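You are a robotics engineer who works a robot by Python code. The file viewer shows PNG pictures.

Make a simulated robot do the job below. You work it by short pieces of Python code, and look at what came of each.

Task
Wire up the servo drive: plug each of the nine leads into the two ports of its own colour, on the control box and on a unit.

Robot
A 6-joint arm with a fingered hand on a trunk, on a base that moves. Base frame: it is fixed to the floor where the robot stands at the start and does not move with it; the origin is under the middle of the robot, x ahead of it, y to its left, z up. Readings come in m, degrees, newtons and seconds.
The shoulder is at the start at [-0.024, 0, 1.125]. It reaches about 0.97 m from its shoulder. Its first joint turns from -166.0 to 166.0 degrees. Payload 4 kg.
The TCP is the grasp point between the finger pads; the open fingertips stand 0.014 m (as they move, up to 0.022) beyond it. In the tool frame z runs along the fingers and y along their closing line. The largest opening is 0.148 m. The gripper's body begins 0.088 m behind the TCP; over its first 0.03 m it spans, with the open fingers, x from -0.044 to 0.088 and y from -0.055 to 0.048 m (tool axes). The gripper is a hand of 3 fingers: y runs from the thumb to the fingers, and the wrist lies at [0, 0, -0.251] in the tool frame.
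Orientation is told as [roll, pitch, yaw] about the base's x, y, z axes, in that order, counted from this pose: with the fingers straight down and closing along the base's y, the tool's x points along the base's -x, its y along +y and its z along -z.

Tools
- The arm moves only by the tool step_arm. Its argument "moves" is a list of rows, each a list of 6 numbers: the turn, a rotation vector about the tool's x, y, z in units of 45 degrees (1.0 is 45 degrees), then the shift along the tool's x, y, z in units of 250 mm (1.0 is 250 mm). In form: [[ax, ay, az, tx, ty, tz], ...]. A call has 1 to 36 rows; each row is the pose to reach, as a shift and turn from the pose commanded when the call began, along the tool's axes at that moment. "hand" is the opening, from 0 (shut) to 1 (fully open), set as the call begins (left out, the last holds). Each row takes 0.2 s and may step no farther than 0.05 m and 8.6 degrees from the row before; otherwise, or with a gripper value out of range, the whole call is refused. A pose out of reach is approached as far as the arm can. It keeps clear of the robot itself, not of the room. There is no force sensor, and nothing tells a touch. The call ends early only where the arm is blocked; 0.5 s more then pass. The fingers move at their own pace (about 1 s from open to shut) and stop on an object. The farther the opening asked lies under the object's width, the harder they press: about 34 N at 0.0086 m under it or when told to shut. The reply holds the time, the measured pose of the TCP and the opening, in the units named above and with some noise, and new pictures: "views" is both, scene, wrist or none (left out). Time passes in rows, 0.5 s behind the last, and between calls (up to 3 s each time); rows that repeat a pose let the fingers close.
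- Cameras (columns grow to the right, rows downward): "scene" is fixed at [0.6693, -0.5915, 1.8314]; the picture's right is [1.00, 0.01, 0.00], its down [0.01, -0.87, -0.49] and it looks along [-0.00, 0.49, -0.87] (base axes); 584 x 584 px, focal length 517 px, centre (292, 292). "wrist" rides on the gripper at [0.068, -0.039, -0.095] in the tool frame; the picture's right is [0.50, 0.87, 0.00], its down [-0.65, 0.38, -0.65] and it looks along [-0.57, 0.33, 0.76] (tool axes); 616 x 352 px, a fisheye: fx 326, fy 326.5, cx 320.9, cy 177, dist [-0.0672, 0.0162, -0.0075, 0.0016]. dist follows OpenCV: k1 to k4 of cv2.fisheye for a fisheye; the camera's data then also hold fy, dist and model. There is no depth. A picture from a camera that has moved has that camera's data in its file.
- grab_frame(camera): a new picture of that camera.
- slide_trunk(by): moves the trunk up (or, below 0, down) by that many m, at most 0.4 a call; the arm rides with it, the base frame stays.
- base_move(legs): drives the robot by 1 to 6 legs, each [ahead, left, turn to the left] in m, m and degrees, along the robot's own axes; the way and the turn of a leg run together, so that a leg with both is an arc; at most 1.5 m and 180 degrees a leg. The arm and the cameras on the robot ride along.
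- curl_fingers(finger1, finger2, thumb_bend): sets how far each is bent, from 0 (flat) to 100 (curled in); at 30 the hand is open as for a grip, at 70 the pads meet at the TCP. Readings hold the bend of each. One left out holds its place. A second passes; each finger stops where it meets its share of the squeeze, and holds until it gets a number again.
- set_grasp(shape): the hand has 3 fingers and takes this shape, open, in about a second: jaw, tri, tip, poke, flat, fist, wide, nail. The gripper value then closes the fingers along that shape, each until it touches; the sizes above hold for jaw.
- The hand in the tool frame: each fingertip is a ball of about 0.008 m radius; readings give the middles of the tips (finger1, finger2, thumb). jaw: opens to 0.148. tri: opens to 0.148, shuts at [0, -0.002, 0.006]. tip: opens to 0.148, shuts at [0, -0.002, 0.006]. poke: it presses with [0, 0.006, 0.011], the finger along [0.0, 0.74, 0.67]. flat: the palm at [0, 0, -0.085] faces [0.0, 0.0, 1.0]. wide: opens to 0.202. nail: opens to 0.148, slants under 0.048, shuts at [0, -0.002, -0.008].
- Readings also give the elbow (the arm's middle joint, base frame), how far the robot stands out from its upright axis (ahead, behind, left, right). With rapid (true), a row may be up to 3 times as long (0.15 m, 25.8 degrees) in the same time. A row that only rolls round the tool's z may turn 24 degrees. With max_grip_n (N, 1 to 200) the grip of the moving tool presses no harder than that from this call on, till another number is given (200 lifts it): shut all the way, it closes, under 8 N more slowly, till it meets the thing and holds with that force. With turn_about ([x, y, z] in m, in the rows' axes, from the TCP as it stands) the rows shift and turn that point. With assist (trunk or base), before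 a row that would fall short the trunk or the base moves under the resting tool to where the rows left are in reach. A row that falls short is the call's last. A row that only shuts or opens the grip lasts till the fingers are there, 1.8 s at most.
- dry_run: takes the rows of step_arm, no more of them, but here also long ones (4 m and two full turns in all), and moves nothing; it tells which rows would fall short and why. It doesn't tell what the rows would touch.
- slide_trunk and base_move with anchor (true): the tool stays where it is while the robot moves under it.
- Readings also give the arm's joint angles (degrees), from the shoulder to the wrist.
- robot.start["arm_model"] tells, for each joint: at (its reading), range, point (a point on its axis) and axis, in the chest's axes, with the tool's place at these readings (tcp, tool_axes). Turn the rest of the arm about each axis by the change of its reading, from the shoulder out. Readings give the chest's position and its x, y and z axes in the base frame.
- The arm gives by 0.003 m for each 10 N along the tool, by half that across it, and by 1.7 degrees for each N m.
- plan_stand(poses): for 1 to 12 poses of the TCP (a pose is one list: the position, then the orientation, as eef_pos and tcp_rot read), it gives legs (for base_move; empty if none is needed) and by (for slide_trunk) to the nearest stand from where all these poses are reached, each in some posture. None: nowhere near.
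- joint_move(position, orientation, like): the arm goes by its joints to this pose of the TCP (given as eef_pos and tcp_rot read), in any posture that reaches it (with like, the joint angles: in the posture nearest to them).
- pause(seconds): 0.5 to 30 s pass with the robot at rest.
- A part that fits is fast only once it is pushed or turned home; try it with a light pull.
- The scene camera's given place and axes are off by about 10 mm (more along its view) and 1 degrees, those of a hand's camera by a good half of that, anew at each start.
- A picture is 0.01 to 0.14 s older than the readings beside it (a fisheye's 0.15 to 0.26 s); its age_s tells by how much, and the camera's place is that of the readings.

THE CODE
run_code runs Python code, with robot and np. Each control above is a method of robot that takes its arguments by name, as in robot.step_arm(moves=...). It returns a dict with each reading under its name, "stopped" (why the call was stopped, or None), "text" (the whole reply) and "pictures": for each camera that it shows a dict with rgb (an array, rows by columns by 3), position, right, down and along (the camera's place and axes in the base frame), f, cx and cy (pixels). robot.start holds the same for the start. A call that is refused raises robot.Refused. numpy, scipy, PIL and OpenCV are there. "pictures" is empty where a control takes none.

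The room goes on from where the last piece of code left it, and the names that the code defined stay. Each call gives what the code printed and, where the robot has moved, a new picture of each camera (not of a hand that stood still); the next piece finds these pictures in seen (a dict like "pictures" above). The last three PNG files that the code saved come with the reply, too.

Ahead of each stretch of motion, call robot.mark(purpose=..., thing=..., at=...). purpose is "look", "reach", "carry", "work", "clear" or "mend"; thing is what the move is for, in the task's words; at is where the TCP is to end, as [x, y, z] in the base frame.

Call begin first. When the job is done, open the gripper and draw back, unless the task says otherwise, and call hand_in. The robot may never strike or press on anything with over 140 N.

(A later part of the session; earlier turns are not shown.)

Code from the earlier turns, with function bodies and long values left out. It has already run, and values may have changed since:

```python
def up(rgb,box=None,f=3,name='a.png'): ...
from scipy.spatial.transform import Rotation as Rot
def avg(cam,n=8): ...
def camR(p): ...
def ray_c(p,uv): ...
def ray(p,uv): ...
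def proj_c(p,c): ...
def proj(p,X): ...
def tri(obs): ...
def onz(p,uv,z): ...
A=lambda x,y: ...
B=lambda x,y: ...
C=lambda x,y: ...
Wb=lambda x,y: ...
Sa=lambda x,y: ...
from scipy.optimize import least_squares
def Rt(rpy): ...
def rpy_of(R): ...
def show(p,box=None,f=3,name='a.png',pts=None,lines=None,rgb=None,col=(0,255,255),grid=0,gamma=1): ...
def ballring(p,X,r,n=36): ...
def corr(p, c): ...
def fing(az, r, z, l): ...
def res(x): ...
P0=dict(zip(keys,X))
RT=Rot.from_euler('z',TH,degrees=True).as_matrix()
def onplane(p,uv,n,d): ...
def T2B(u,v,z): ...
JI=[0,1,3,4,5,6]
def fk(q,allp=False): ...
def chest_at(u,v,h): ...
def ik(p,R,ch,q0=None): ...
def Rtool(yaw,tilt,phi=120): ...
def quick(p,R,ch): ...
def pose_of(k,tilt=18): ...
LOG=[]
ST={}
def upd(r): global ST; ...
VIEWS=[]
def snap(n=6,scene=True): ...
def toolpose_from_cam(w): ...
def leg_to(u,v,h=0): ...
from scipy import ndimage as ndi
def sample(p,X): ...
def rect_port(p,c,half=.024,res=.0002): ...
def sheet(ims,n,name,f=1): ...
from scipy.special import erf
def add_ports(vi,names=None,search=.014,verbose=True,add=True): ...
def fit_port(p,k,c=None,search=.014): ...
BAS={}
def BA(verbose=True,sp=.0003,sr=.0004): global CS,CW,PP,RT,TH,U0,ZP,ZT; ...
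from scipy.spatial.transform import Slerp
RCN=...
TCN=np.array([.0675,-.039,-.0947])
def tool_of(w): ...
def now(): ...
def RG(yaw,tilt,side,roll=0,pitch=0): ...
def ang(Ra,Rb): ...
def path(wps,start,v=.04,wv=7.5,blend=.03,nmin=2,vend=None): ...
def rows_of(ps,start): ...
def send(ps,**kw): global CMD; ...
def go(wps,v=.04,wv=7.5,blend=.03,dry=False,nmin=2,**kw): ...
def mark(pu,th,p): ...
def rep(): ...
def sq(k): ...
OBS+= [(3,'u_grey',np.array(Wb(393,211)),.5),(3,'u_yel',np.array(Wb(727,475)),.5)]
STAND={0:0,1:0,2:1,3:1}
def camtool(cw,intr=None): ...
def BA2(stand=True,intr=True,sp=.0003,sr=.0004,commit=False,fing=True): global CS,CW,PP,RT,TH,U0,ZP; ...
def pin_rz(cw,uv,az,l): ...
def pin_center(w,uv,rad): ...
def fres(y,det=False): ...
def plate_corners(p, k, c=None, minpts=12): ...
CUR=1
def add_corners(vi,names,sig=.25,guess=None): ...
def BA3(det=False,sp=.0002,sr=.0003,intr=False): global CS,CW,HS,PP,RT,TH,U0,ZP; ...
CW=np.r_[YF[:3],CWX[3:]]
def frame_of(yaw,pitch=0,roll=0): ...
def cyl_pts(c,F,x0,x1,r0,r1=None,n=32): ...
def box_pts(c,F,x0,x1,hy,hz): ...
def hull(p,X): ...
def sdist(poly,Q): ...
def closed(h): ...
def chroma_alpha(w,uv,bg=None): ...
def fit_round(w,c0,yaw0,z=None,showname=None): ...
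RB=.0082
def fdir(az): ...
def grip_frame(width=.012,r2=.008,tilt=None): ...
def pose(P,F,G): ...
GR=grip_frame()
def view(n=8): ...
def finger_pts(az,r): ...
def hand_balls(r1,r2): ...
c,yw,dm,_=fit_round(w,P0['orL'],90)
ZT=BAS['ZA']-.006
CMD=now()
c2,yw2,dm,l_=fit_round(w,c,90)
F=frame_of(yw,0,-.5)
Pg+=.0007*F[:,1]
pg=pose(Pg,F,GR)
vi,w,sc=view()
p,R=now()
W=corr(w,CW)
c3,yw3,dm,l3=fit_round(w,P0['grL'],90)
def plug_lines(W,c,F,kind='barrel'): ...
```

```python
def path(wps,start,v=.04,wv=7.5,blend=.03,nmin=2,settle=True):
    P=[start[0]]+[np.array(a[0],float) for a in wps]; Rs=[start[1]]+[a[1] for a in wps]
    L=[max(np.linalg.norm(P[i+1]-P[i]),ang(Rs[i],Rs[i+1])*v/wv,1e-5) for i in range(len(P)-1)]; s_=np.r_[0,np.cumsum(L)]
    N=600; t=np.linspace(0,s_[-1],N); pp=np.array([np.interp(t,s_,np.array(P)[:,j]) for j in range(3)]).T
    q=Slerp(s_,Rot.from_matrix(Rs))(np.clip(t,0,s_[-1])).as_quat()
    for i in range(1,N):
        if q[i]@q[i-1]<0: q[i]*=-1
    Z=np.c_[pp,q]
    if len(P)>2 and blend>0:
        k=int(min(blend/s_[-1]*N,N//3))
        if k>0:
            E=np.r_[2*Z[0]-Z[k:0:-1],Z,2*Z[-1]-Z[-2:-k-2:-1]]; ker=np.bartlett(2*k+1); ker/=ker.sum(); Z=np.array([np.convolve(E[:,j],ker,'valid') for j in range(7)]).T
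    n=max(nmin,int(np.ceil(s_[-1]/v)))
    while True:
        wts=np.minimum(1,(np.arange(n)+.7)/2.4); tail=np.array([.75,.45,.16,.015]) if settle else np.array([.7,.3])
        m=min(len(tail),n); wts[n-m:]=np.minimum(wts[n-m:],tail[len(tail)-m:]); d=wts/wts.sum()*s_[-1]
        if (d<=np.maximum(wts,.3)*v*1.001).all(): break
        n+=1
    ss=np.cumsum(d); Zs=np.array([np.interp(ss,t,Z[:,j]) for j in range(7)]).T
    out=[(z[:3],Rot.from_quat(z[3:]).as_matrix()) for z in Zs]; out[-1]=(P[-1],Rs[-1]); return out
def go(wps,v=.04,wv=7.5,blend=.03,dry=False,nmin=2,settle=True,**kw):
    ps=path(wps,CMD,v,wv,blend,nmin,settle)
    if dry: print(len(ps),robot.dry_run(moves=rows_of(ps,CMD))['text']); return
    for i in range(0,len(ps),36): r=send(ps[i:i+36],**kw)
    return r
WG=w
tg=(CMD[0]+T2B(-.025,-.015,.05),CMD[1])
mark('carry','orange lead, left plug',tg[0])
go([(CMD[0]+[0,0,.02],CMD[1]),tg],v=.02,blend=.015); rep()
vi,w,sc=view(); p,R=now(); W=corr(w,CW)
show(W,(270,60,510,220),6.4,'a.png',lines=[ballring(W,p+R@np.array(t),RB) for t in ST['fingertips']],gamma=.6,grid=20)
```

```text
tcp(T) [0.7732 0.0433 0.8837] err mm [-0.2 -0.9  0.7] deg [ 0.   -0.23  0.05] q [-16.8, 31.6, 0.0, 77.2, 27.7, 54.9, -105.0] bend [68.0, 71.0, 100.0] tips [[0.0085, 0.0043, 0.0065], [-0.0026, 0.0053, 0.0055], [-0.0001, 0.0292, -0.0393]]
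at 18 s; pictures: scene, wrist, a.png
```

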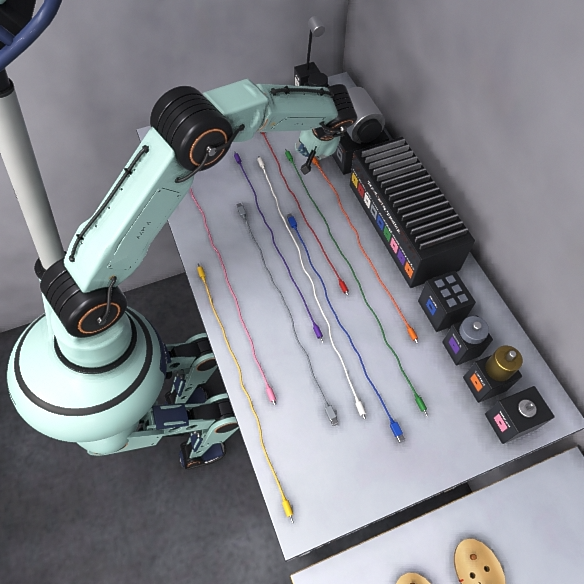

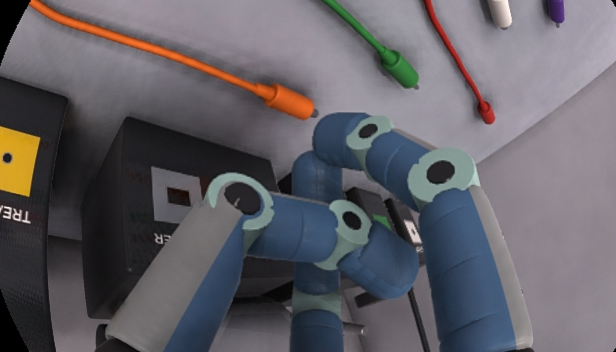

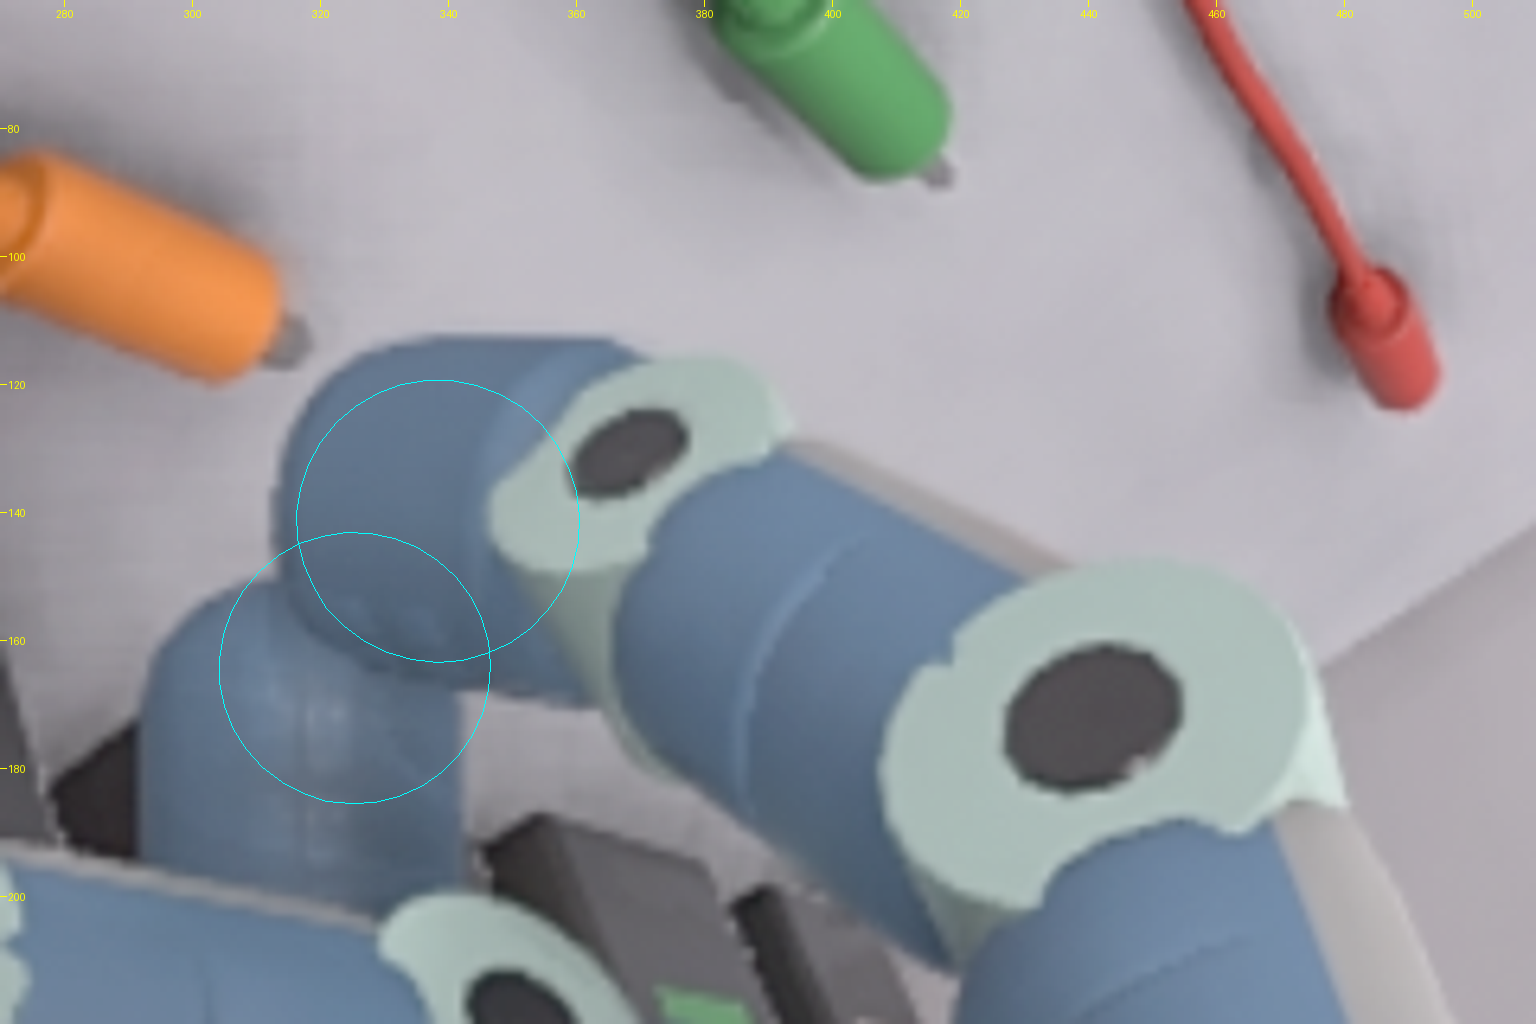

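```python
def fit_plug(w,c0,F0,free,occl=None,fg_uv=None,fixdim=True,boot=True):
    # free: list of functions q->(dc, dyaw, dpitch) directions; silhouette fit on chroma, pixels in occl are ignored
    W=corr(w,CW); al=chroma_alpha(w,proj(W,c0)[0] if fg_uv is None else fg_uv)
    def cf(x):
        c=c0+x[:3]; F=Rot.from_euler('z',x[3]*20).as_matrix()@F0@Rot.from_euler('y',-x[4]*20).as_matrix(); return c,F
    def parts(x):
        c,F=cf(x); return [hull(W,cyl_pts(c,F,-.0127,.0127,.006)),hull(W,cyl_pts(c,F,-.0237,-.0127,.0026,.004))]
    yy,xx=np.mgrid[:352,:616]; Q0=np.c_[xx.ravel()+.5,yy.ravel()+.5]; x=np.zeros(5)
    for it in range(3):
        pp=parts(x); m=((sdist(pp[0],Q0)<(12,6,5)[it])|(sdist(pp[1],Q0)<1))
        if occl is not None: m&=~occl.ravel()
        Q=Q0[m]; Y=al.ravel()[m]; lo,hi=np.percentile(Y,8),np.percentile(Y,80); Y=np.clip((Y-max(lo,0))/(hi-max(lo,0)),0,1)
        o=least_squares(lambda x:np.r_[.5-.5*erf(np.minimum(*[sdist(h,Q) for h in parts(x)])/1.2)-Y,free(*cf(x))],x,x_scale=.001,loss='soft_l1',f_scale=.3); x=o.x
    return cf(x)+(o.cost,)
def blue_mask(w):
    im=w['f32']; return (im[...,2]>im[...,0]*1.25)
pG,RGm=tool_of(WG); tipsG=pG+np.array(WG['st']['fingertips'])@RGm.T; mid=tipsG[:2].mean(0)
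occ=ndi.binary_dilation(blue_mask(WG),iterations=1); occ[148:,:338]&=False
for du in(-.002,0,.002):
    c4,F4,cost=fit_plug(WG,mid-[0,0,.005],frame_of(90),lambda c,F:[((c-mid)@RT[:,0]-du)/1e-5],occ,fg_uv=(322,145))
    print(du,((c4-mid)@RT*1000).round(1),'z',c4[2].round(4),'yaw/pitch',(Rot.from_matrix(RT.T@F4).as_euler('ZYX',degrees=True)).round(1),round(cost,1))
    if du==0: show(corr(WG,CW),(270,80,420,200),8,'a.png',lines=plug_lines(corr(WG,CW),c4,F4),gamma=.6)
vi,w,sc=view(); rep()
for k in('orL','grL','redL'):
    c3,yw3,dm,l3=fit_round(w,P0[k],90); print(k,(c3@RT).round(4),yw3,dm,(P0[k]@RT).round(4))
    if k=='grL': OBS.append((vi,k,proj(corr(w,CW),c3)[0],.4))
```

```text
-0.002 [-2.  -0.1 -3.1] z 0.8283 yaw/pitch [94.   0.7 -0. ] 29.6
0 [ 0.   3.  -5.5] z 0.8259 yaw/pitch [95.7 -2.3  0. ] 27.0
0.002 [ 2.   6.3 -7.9] z 0.8235 yaw/pitch [98.2 -6.2  0. ] 26.5
tcp(T) [0.7732 0.0434 0.8837] err mm [-0.2 -0.8  0.7] deg [ 0.   -0.22  0.05] q [-16.8, 31.6, 0.0, 77.2, 27.7, 54.9, -105.0] bend [68.0, 71.0, 100.0] tips [[0.0085, 0.0043, 0.0065], [-0.0026, 0.0053, 0.0055], [-0.0001, 0.0292, -0.0393]]
orL [0.791  0.0676 0.8252] 92.73671462084658 [0.0257255  0.00612261] [0.7914 0.0713 0.8252]
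grL [0.736  0.1053 0.8252] 89.74717340734315 [0.02560463 0.00572914] [0.7353 0.1065 0.8252]
redL [0.7029 0.2263 0.8252] 89.8577175836932 [0.02583888 0.00575729] [0.7003 0.229  0.8252]
at 18 s; pictures: a.png
```

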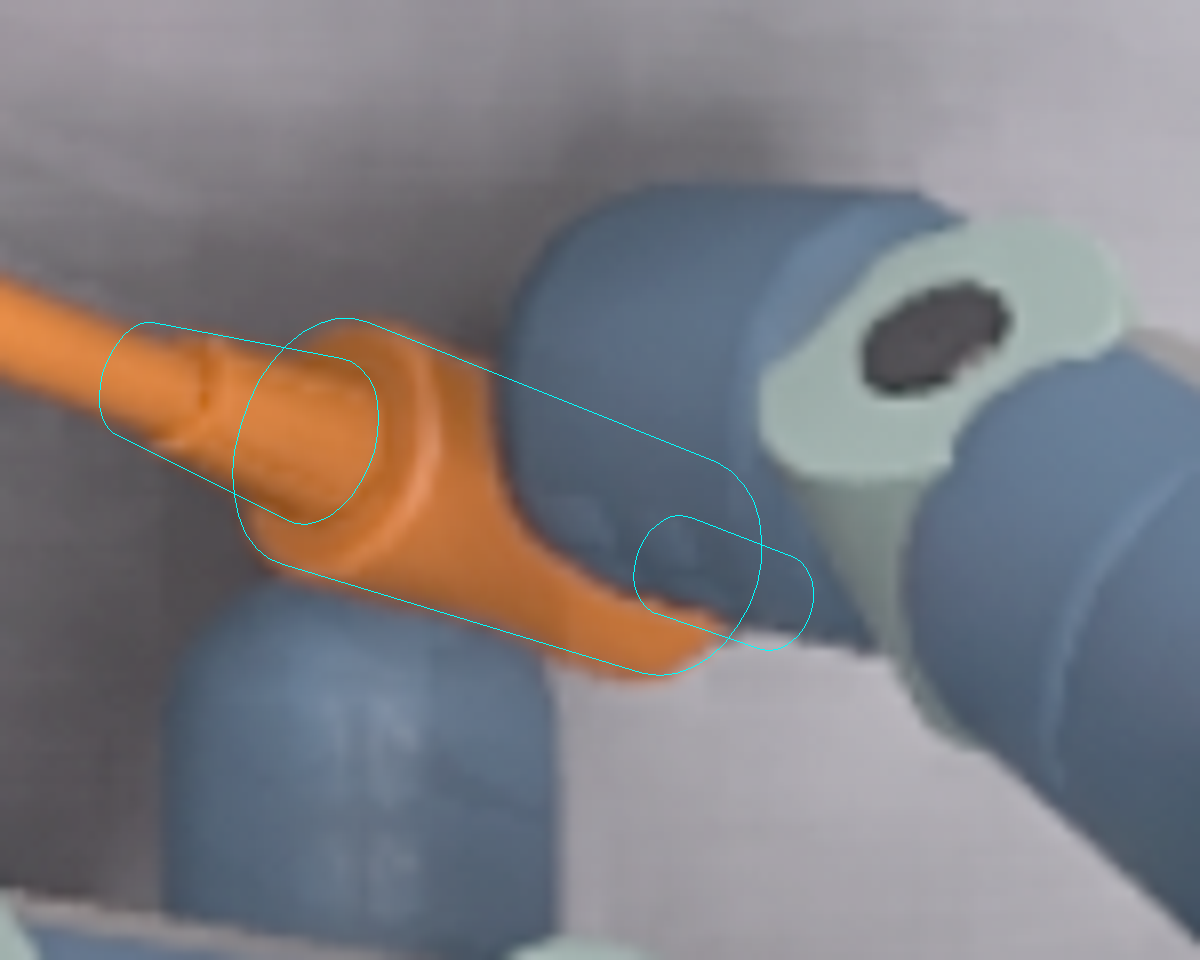

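```python
CMD=now(); tg=(CMD[0]+T2B(-.03,-.005,.02),CMD[1])
mark('mend','orange lead, left plug',tg[0])
go([tg],v=.025,settle=False)
upd(robot.set_grasp(shape='nail')); print(ST['bend'],ST['fingertips'])
F=frame_of(yw,0,0)
go([(CMD[0]+T2B(.01,0,-.005),CMD[1])],v=.004,nmin=6,hand=.14); rep(); print(ST['finger_gap'],ST['shape'])
vi,w,sc=view(); p,R=now(); W=corr(w,CW)
show(W,(100,40,560,300),3.4,'a.png',lines=[ballring(W,p+R@np.array(t),RB) for t in ST['fingertips']],gamma=.6,grid=20); show(sc,(260,100,360,190),10,'b.png',gamma=.7)
```

```text
[31.0, 31.0, 31.0] [[0.0691, 0.04, 0.0069], [-0.0695, 0.0398, 0.0072], [0.0006, -0.0773, 0.0079]]
tcp(T) [0.7543 0.0396 0.8994] err mm [1.1 1.3 0.7] deg [ 0.06 -0.06  0.09] q [-16.9, 27.7, 0.0, 81.9, 27.9, 54.3, -105.3] bend [70.0, 70.0, 58.0] tips [[0.0158, 0.0089, -0.0066], [-0.0151, 0.0099, -0.0083], [0.0, -0.0185, -0.0077]]
0.0198 nail
at 24 s; pictures: scene, wrist, a.png, b.png
```

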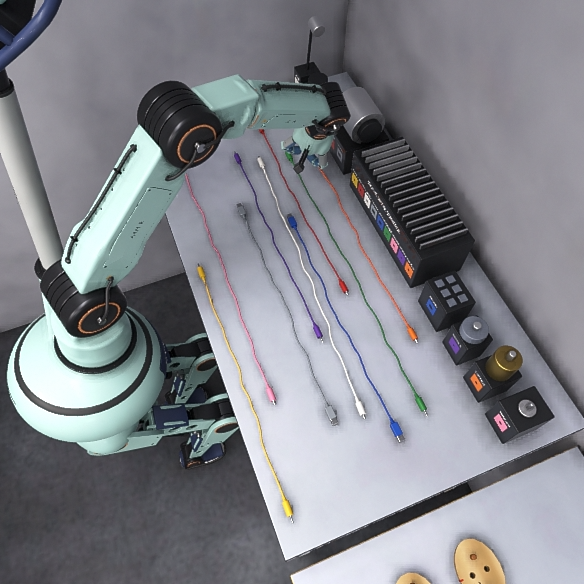

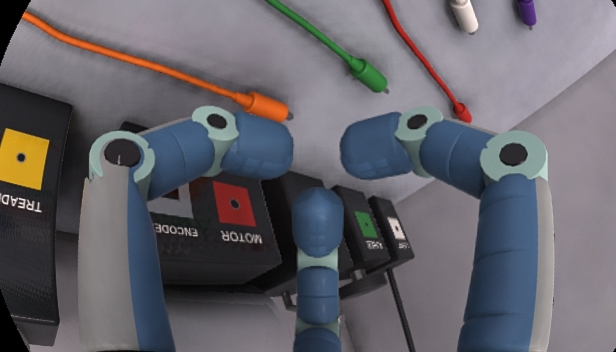

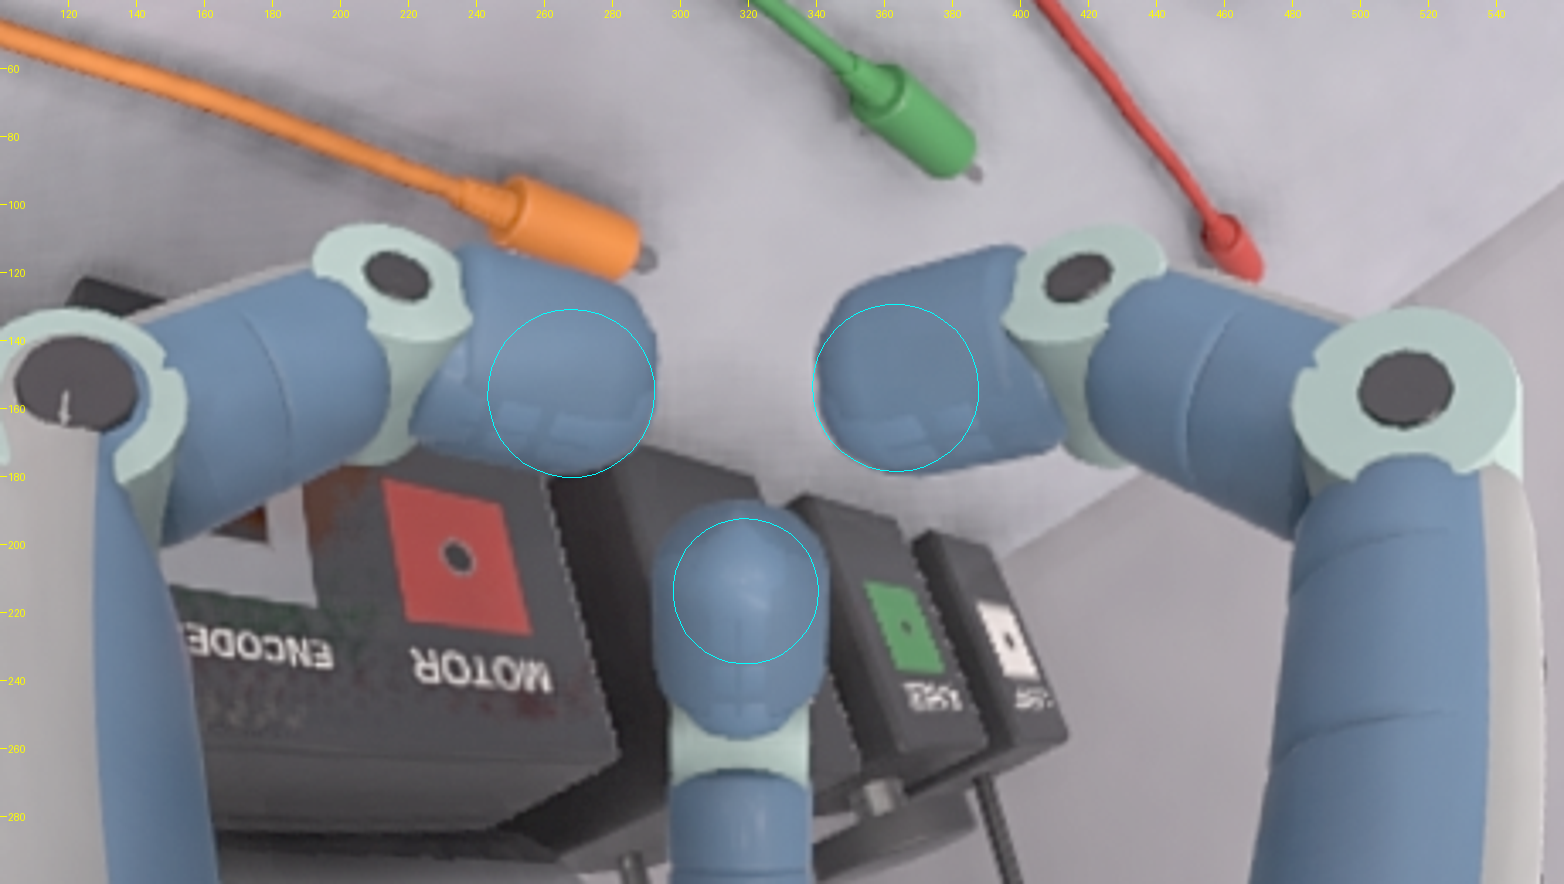

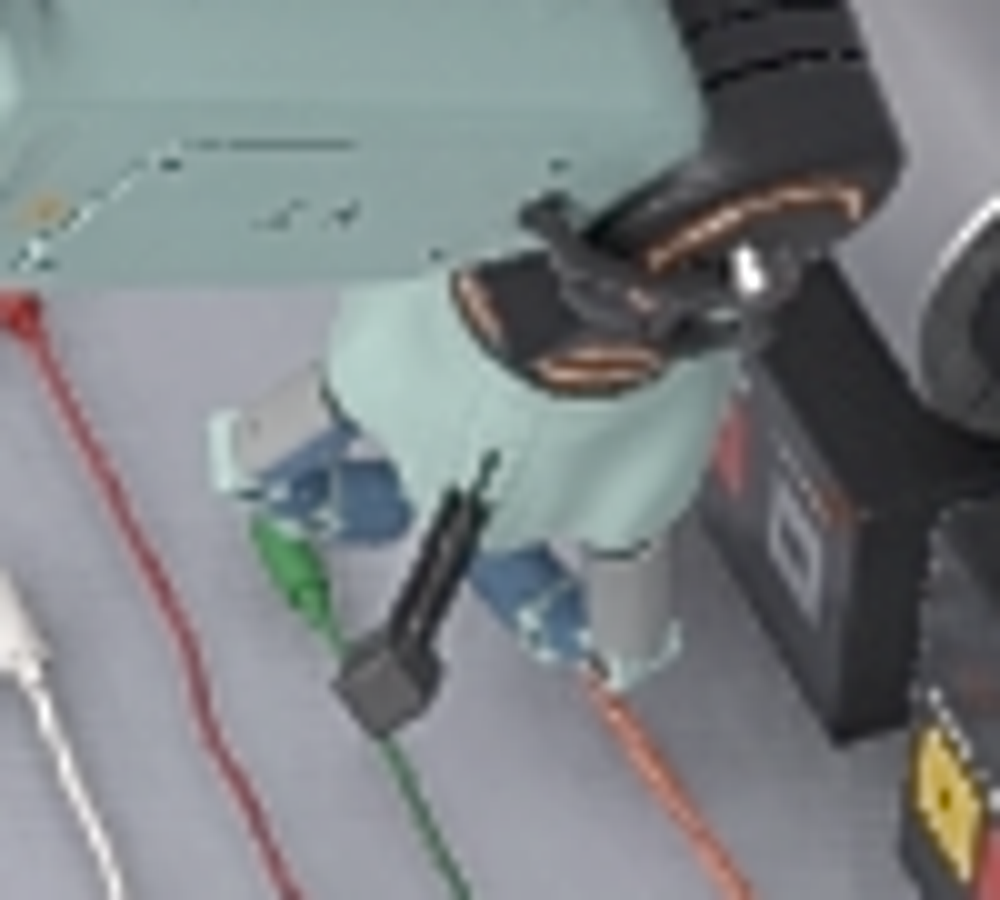

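```python
for nm,uv,az,l in[('f1K',(513,154),30,-.0104),('f1D',(417,121.5),30,-.0095),('thK',(122,153),-90,.0104),('thD',(216.5,121.5),-90,.0095)]: print(nm,(pin_rz(CW,uv,az,l)*1000).round(1))
print(add_corners(vi,['c_yel','u_red','u_green','u_white'])); c,yw,dm,_=fit_round(w,P0['grL'],90); OBS.append((vi,'grL',proj(corr(w,CW),c)[0],.4)); BA3(det=vi-1)
def nail_frame(tilt,r=.0135,z=-.0075):
    t=np.radians(tilt); f0=np.array([0,1.,0]); zz=np.array([0,0,1.])
    return np.array([0,r/2,z]),np.array([np.cos(t)*f0+np.sin(t)*zz,[1,0,0],np.sin(t)*f0-np.cos(t)*zz]).T
GN=nail_frame(15); ZT=BAS['ZA']-.006
c,yw,dm,_=fit_round(w,P0['grL'],90); F=frame_of(yw); Pg=c-.005*F[:,0]; Pg[2]=ZT+.012; print(c@RT,yw)
CMD=now(); mark('reach','green lead, left plug',pose(Pg,F,GN)[0])
go([pose(Pg+[0,0,.02],F,GN)],v=.025,hand=.19,max_grip_n=8); rep()
upd(robot.curl_fingers(thumb_bend=100)); rep(); print(ST['shape'])
```

```text
f1K [ 56.7 -42.8]
f1D [ 38.8 -15.2]
thK [ 56.1 -42.6]
thD [ 38.5 -15.3]
['u_red']
cost 72.8 n 302 CW [ 0.0013  0.0015  0.0036  0.0007  0.0027 -0.0033] sd [0.0002 0.001  0.001  0.0011 0.0011 0.0013]
  TH 22.82 U0 0.8408 ZP 0.8637 ZA 0.8255 [0.0014 0.0009 0.0011 0.0011] stand [-0.0074 -0.0004 -0.0072] intr [0. 0. 0.] HS 0.01447 pitch 0.03481
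10 rms px 0.39 {} [ 0.2  0.2  0.  -0.1  0.1  0. ]
11 rms px 0.23 {} [ 0.  -0.7 -0.1  0.2  0.   0. ]
[0.73581372 0.10712165 0.82553326] 89.85721388360632
tcp(T) [0.7346 0.0975 0.8419] err mm [-1.2 -0.1 -0.6] deg [-0.13  0.15 -0.26] q [-27.3, 34.4, 0.0, 77.4, 10.4, 51.9, -69.7] bend [68.0, 67.0, 56.0] tips [[0.0188, 0.0117, -0.0083], [-0.0192, 0.0105, -0.0078], [0.0005, -0.0222, -0.0082]]
tcp(T) [0.7345 0.0975 0.8422] err mm [-1.3 -0.1 -0.4] deg [-0.1   0.13 -0.22] q [-27.3, 34.4, 0.0, 77.5, 10.5, 51.9, -69.8] bend [68.0, 67.0, 88.0] tips [[0.0188, 0.0117, -0.0083], [-0.0192, 0.0105, -0.0078], [0.0, -0.0005, -0.0139]]
fingers
at 27 s; pictures: scene, wrist
```

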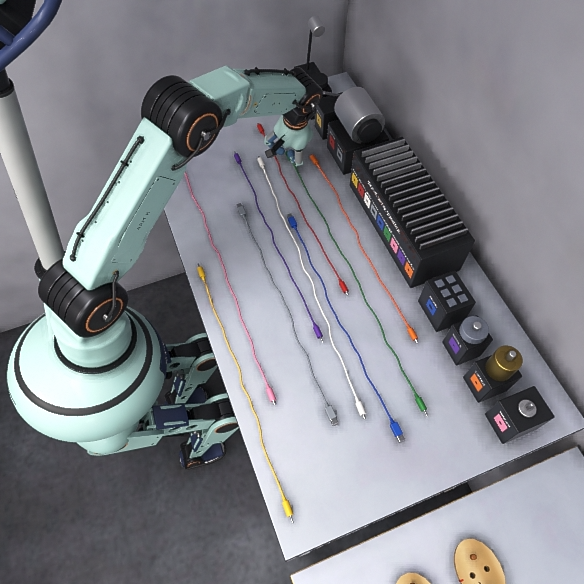

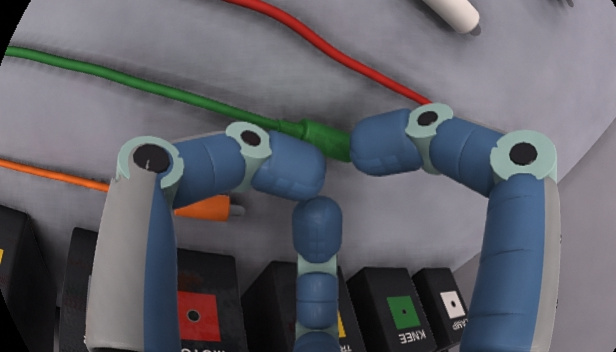

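```python
r=robot.grab_frame(camera='wrist'); print(r['text'],r['taken'])
vi,w,sc=view(); p,R=now(); W=corr(w,CW)
show(W,(100,40,560,300),3.4,'a.png',gamma=.6,grid=20)
```

```text
taken
at 27 s; pictures: a.png
```

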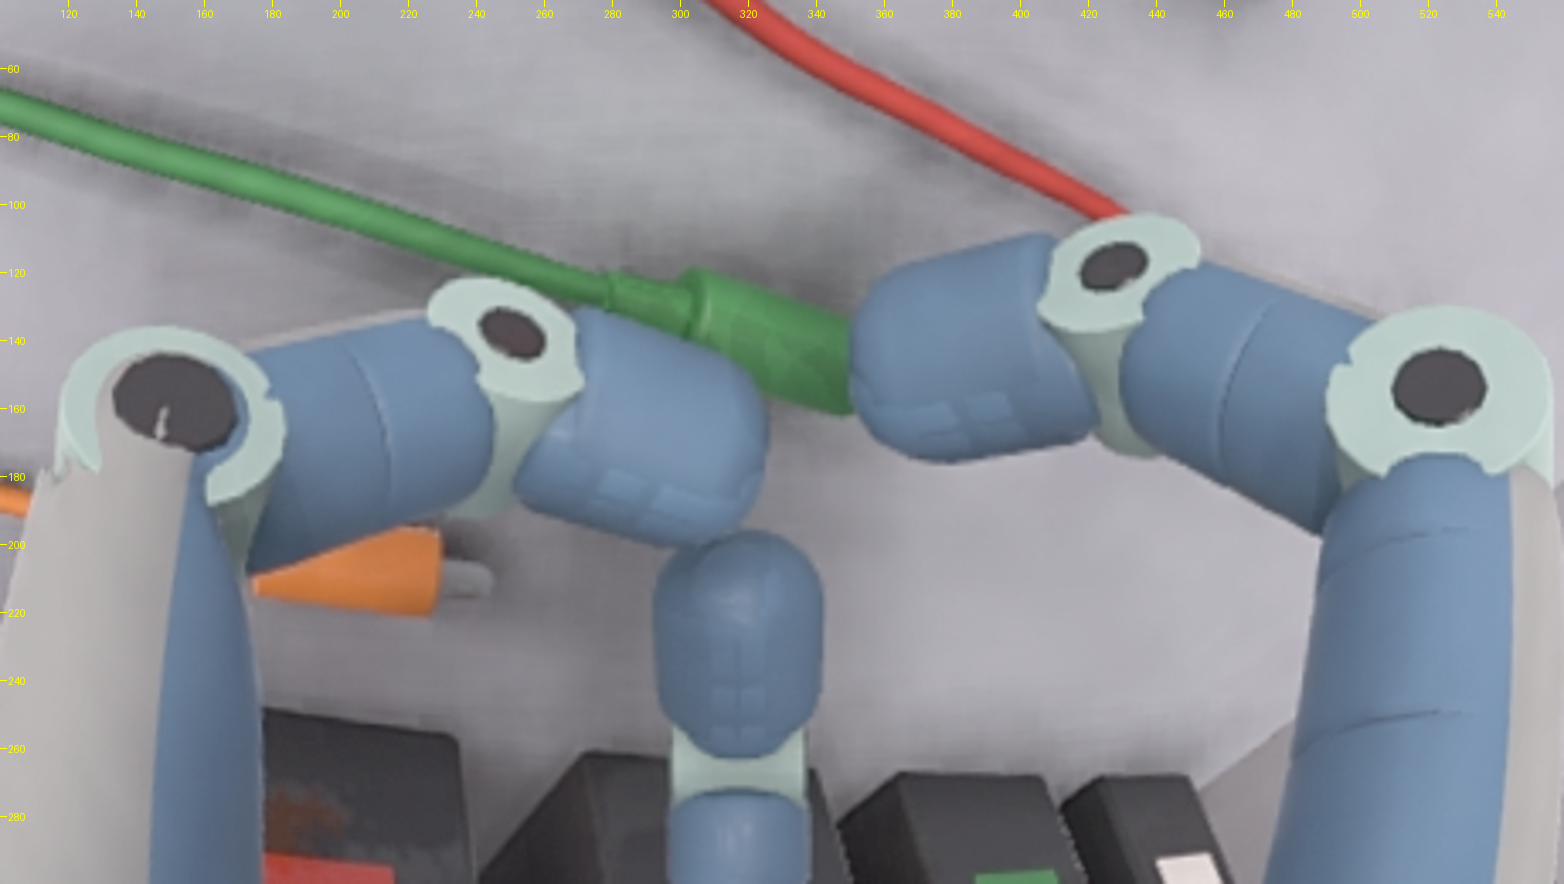

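```python
CMD=now(); go([pose(Pg+[0,0,.011],F,GN)],v=.004,nmin=4); rep()
```

```text
tcp(T) [0.7371 0.0967 0.8339] err mm [ 1.3 -0.9  0.3] deg [-0.08  0.06 -0.23] q [-27.1, 35.3, 0.0, 77.2, 10.6, 51.2, -70.2] bend [68.0, 67.0, 100.0] tips [[0.0188, 0.0117, -0.0083], [-0.0192, 0.0105, -0.0078], [0.0001, 0.0253, -0.041]]
at 28 s; pictures: scene, wrist
```

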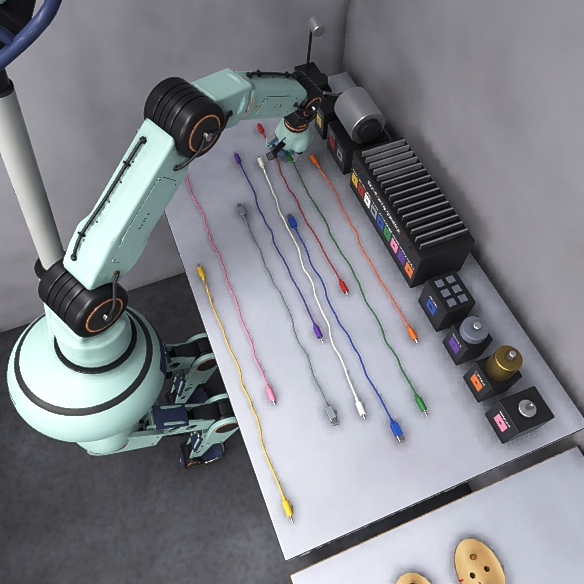

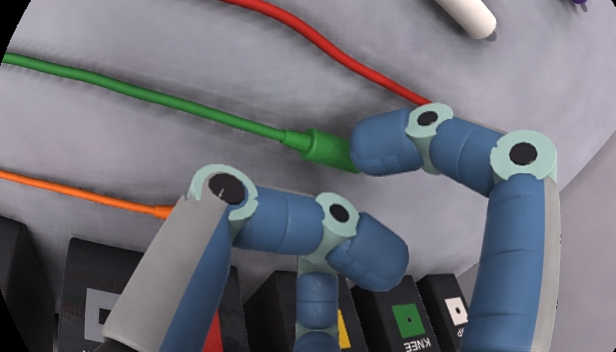

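```python
def rebase(g=.5):
    global CMD
    p,R=now(); CMD=(CMD[0]+g*(p-CMD[0]),Rot.from_rotvec(g*Rot.from_matrix(R@CMD[1].T).as_rotvec()).as_matrix()@CMD[1])
def tipsT(): 
    p,R=now(); return [((p+R@np.array(t))@RT-[0,0,ZT]).round(4).tolist() for t in ST['fingertips'][:2]]
w0=avg('wrist',4); d0=pin_center(w0,(428,118),10); print(d0)
rebase(.9); go([pose(Pg+[0,0,.0005],F,GN)],v=.004,nmin=4); rep(); print(tipsT())
vi,w,sc=view(); print(pin_center(w,(428,118),10)-d0)
p,R=now(); W=corr(w,CW)
show(W,(240,60,500,260),6,'a.png',lines=plug_lines(W,c,F,'jack'),gamma=.6,grid=20)
```

```text
[427.38739427 118.46763872]
tcp(T) [0.736  0.098  0.8234] err mm [0.2 0.5 0.4] deg [ 0.25 -0.05  0.25] q [-27.0, 36.0, 0.0, 78.0, 11.2, 49.8, -71.2] bend [68.0, 67.0, 100.0] tips [[0.0188, 0.0117, -0.0083], [-0.0192, 0.0105, -0.0078], [0.0001, 0.0279, -0.0398]]
[[0.7172, 0.1071, 0.015], [0.7552, 0.1061, 0.0142]]
[0.02248507 0.02056108]
at 30 s; pictures: scene, wrist, a.png
```

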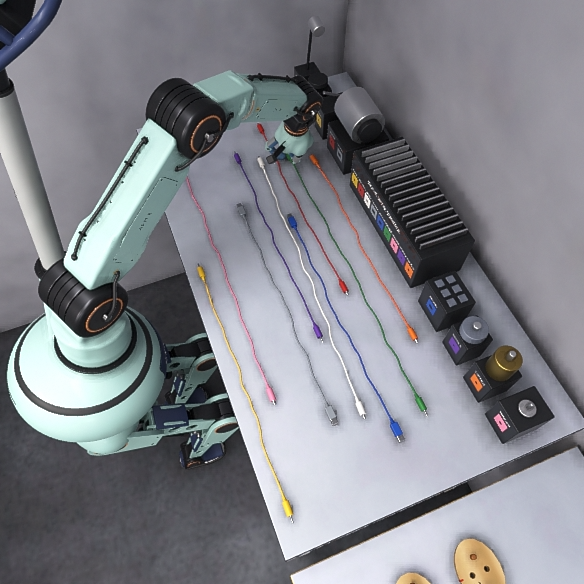

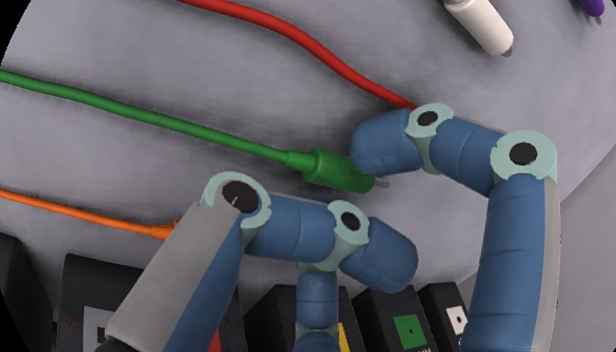

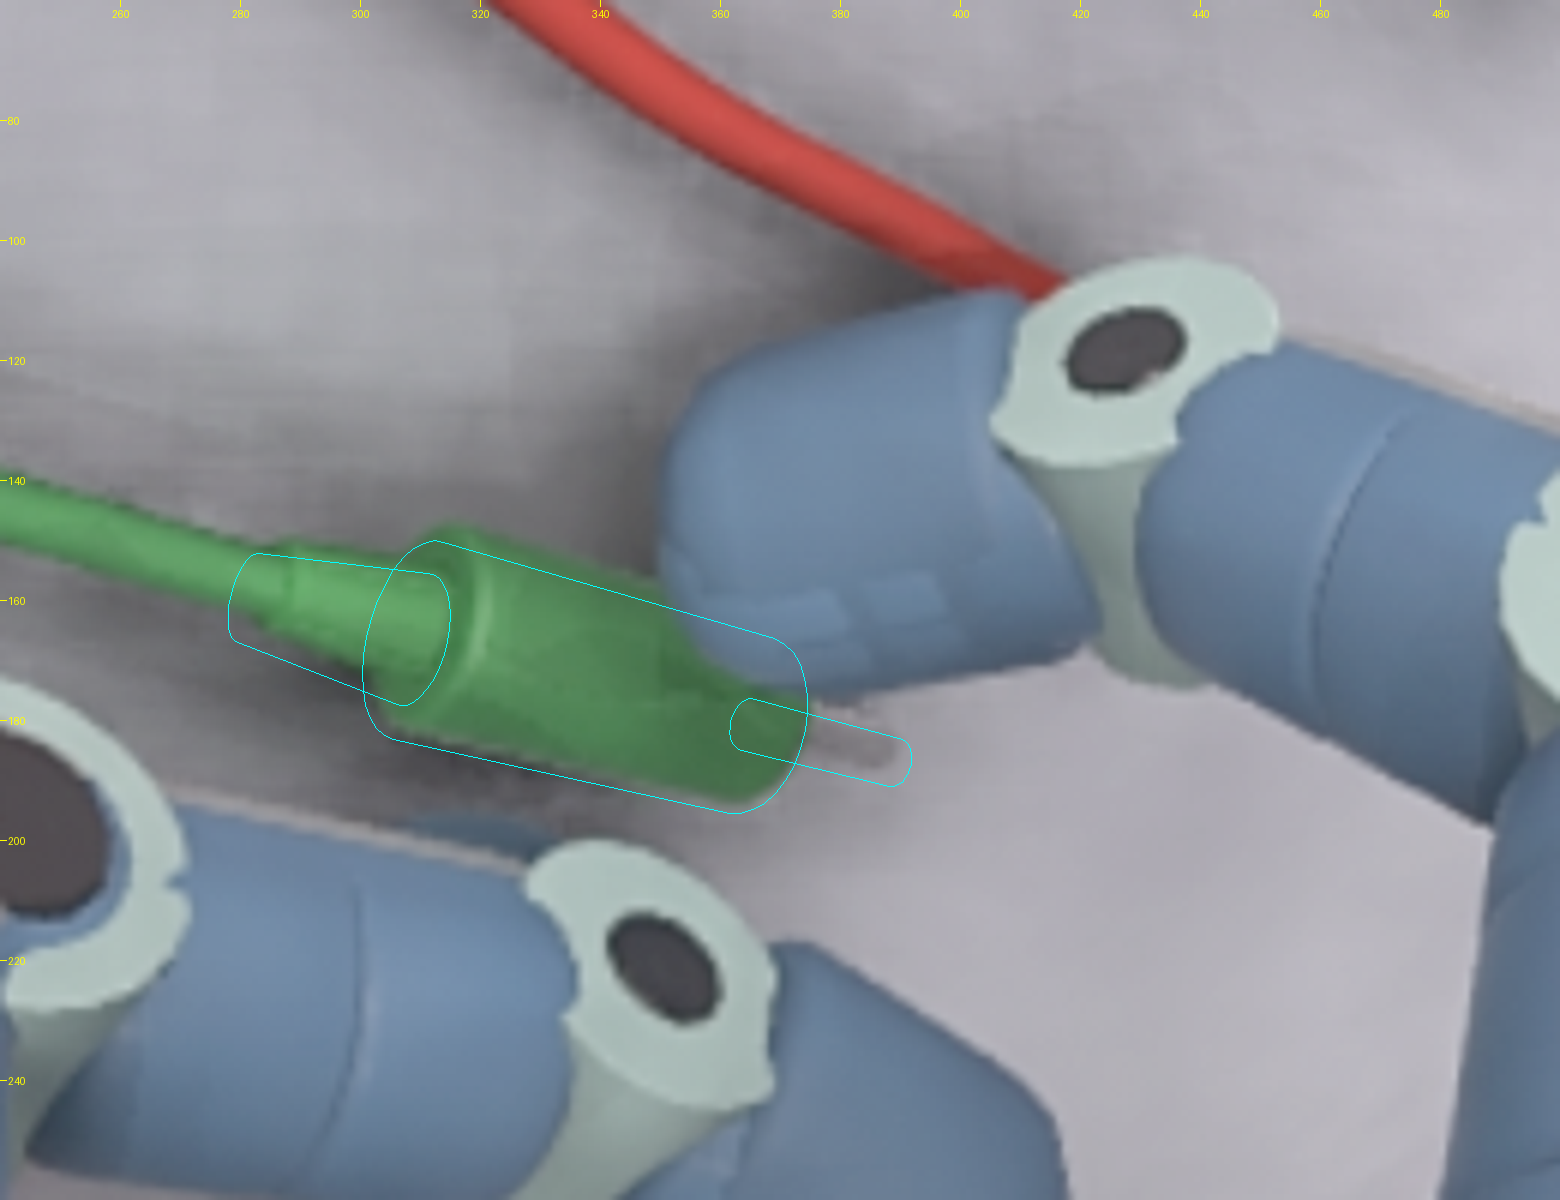

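```python
go([pose(Pg+[0,0,-.003],F,GN)],v=.003,nmin=3); rep(); print(tipsT())
vi,w,sc=view(4); print(pin_center(w,(428,118),10)-d0)
```

```text
tcp(T) [0.7338 0.0978 0.8188] err mm [-2.   0.2 -0.7] deg [0.21 0.01 0.26] q [-27.0, 36.1, 0.0, 78.3, 11.3, 49.2, -71.3] bend [68.0, 67.0, 100.0] tips [[0.0188, 0.0117, -0.0083], [-0.0192, 0.0105, -0.0078], [0.0, 0.0283, -0.0379]]
[[0.7149, 0.1068, 0.0104], [0.753, 0.1059, 0.0096]]
[-0.00300005  0.0188327 ]
at 31 s; pictures: scene, wrist
```

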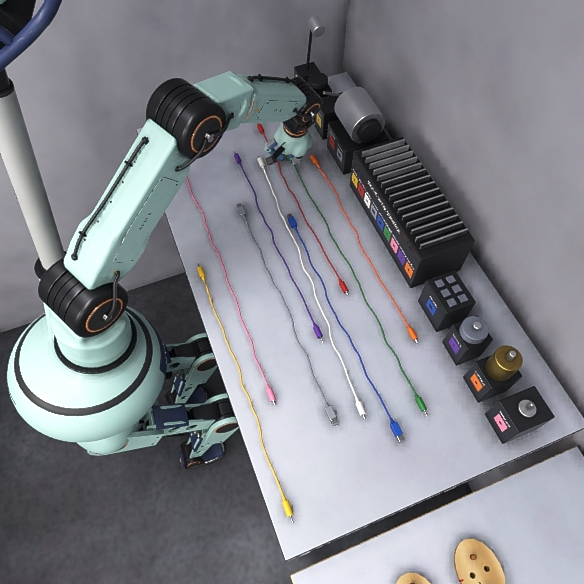

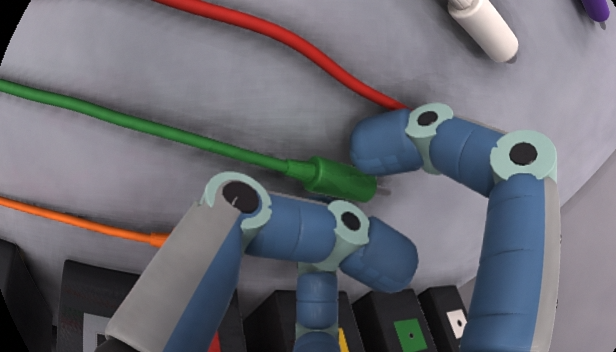

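```python
def fkpose(st):
    q=np.array(st['joint angles'])[JI]; a,b=fk(q); Cx=np.array(st['chest axes']).T; return np.array(st['chest position'])+Cx@a,Cx@b
for i in range(5,len(VIEWS)):
    w_=VIEWS[i][0]; p,R=tool_of(w_); st=w_['st']
    c3,yw3,dm,l3=fit_round(w_,P0['grL'],90); a,b=fkpose(st)
    print(i,st['clock'],'cam',(p@RT).round(4),'eef-cam',((st['eef_pos']-p)@RT*1000).round(1),'fk-cam',((a-p)@RT*1000).round(1),'rot',(np.degrees(Rot.from_matrix(Rt(st['tcp_rot'])@R.T).as_rotvec())).round(2),'green',(c3@RT).round(4)[:2],round(yw3,1),(dm*1000).round(2))
```

```text
5 8.8 cam [0.7715 0.0635 0.9198] eef-cam [ 0.8 -0.1 -0.5] fk-cam [ 0.5 -0.  -0.7] rot [ 0.01 -0.02  0.1 ] green [0.734  0.1065] 89.9 [25.64  5.72]
6 11.2 cam [0.8018 0.0616 0.8538] eef-cam [-0.1  0.2 -0.1] fk-cam [-0.5  0.2 -0.6] rot [ 0.06  0.02 -0.03] green [0.735  0.1058] 90.1 [25.79  5.59]
7 13.6 cam [0.7985 0.0602 0.834 ] eef-cam [-0.   0.5  0.1] fk-cam [0.8 0.2 0. ] rot [ 0.   -0.03  0.1 ] green [0.7341 0.1044] 90.1 [25.94  5.64]
8 15.6 cam [0.7986 0.0607 0.836 ] eef-cam [ 0.2 -0.2  0. ] fk-cam [ 0.7 -0.4 -0.1] rot [ 0.07  0.02 -0.  ] green [0.7345 0.1061] 90.0 [26.27  5.6 ]
9 17.4 cam [0.7731 0.0447 0.8837] eef-cam [-0.2  1.8 -0.4] fk-cam [-0.   0.5  0.3] rot [-0.05  0.01  0.1 ] green [0.735  0.1054] 89.8 [25.56  5.7 ]
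10 17.4 cam [0.7731 0.0447 0.8837] eef-cam [-0.2  1.8 -0.4] fk-cam [-0.   0.5  0.3] rot [-0.05  0.01  0.1 ] green [0.735  0.1054] 89.8 [25.56  5.7 ]
11 23.7 cam [0.7542 0.0409 0.8994] eef-cam [-0.4 -0.5  0.9] fk-cam [-0.8 -1.1 -1.3] rot [-0.13  0.05 -0.09] green [0.7358 0.1071] 89.9 [25.87  5.77]
12 26.7 cam [0.7345 0.0975 0.8422] eef-cam [-0.1  0.3  0.8] fk-cam [-0.6 -0.1 -0.1] rot [ 0.05 -0.12  0.04] green [0.7332 0.1042] 89.2 [21.3   4.95]
13 29.9 cam [0.736  0.098  0.8234] eef-cam [-0.9  0.4  0.8] fk-cam [-0.7 -0.5 -0.9] rot [-0.07  0.02 -0.03] green [0.7351 0.1063] 87.2 [25.63  5.58]
14 31.3 cam [0.7338 0.0978 0.8188] eef-cam [0.3 1.6 0.8] fk-cam [1.6 0.1 1.2] rot [ 0.   -0.02 -0.04] green [0.7326 0.1054] 88.6 [25.33  5.72]
at 31 s; pictures: none, as the robot has not moved
```

```python
def rmean(Rs): return Rot.from_matrix(np.array(Rs)).mean().as_matrix()
def est_of(w):
    st=w['st']; a=tool_of(w); b=(np.array(st['eef_pos']),Rt(st['tcp_rot'])); c_=fkpose(st)
    return .36*a[0]+.42*b[0]+.22*c_[0],rmean([a[1],b[1]])
def now():
    w=robot.grab_frame(camera='wrist')['pictures']['wrist']; w['st']=ST; return est_of(w)
def set_pose(w,p,R):
    w.setdefault('raw',{k:w[k] for k in('position','right','down','along')}); w['position']=p+R@TCN; w['right'],w['down'],w['along']=(R@RCN).T
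for w_,_ in VIEWS: set_pose(w_,*est_of(w_))
def view(n=8,scene=True):
    w,sc=snap(n,scene); set_pose(w,*est_of(w)); vi=len(VIEWS)-1; STAND[vi]=CUR; return vi,w,sc
go([pose(Pg+[0,0,-.005],F,GN)],v=.003,nmin=3); rep(); print(tipsT())
vi,w,sc=view(4); print(pin_center(w,(428,118),10)-d0)
```

```text
tcp(T) [0.735  0.0983 0.8183] err mm [-0.8  0.7  0.8] deg [ 0.23 -0.08  0.24] q [-27.0, 36.3, 0.0, 78.3, 11.4, 49.1, -71.4] bend [68.0, 67.0, 100.0] tips [[0.0188, 0.0117, -0.0083], [-0.0192, 0.0105, -0.0078], [-0.0002, 0.028, -0.0382]]
[[0.7162, 0.1074, 0.0098], [0.7542, 0.1064, 0.0091]]
[0.43199493 0.74536844]
at 32 s; pictures: scene, wrist
```

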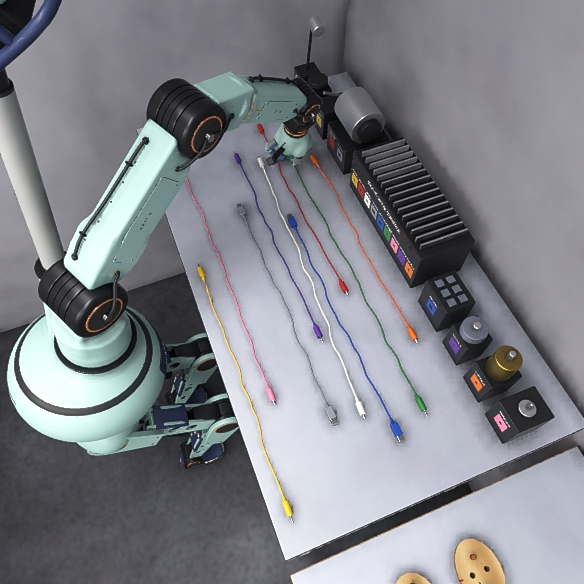

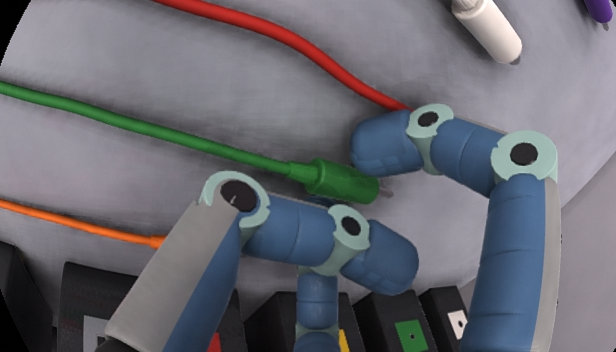

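```python
upd(robot.curl_fingers(finger1=86,finger2=86)); rep(); print(tipsT())
vi,w,sc=view(6); p,R=now(); W=corr(w,CW)
show(W,(240,60,500,260),6,'a.png',lines=[ballring(W,p+R@np.array(t),RB) for t in ST['fingertips'][:2]],gamma=.6,grid=20)
```

```text
tcp(T) [0.7345 0.0975 0.8191] err mm [-1.3 -0.   1.6] deg [ 0.31 -0.03  0.2 ] q [-27.0, 36.3, 0.0, 78.3, 11.4, 49.1, -71.4] bend [69.0, 69.0, 100.0] tips [[0.0173, 0.0098, -0.0085], [-0.017, 0.0104, -0.0071], [-0.0002, 0.028, -0.0382]]
[[0.7172, 0.1047, 0.0104], [0.7515, 0.1057, 0.0092]]
at 33 s; pictures: scene, wrist, a.png
```

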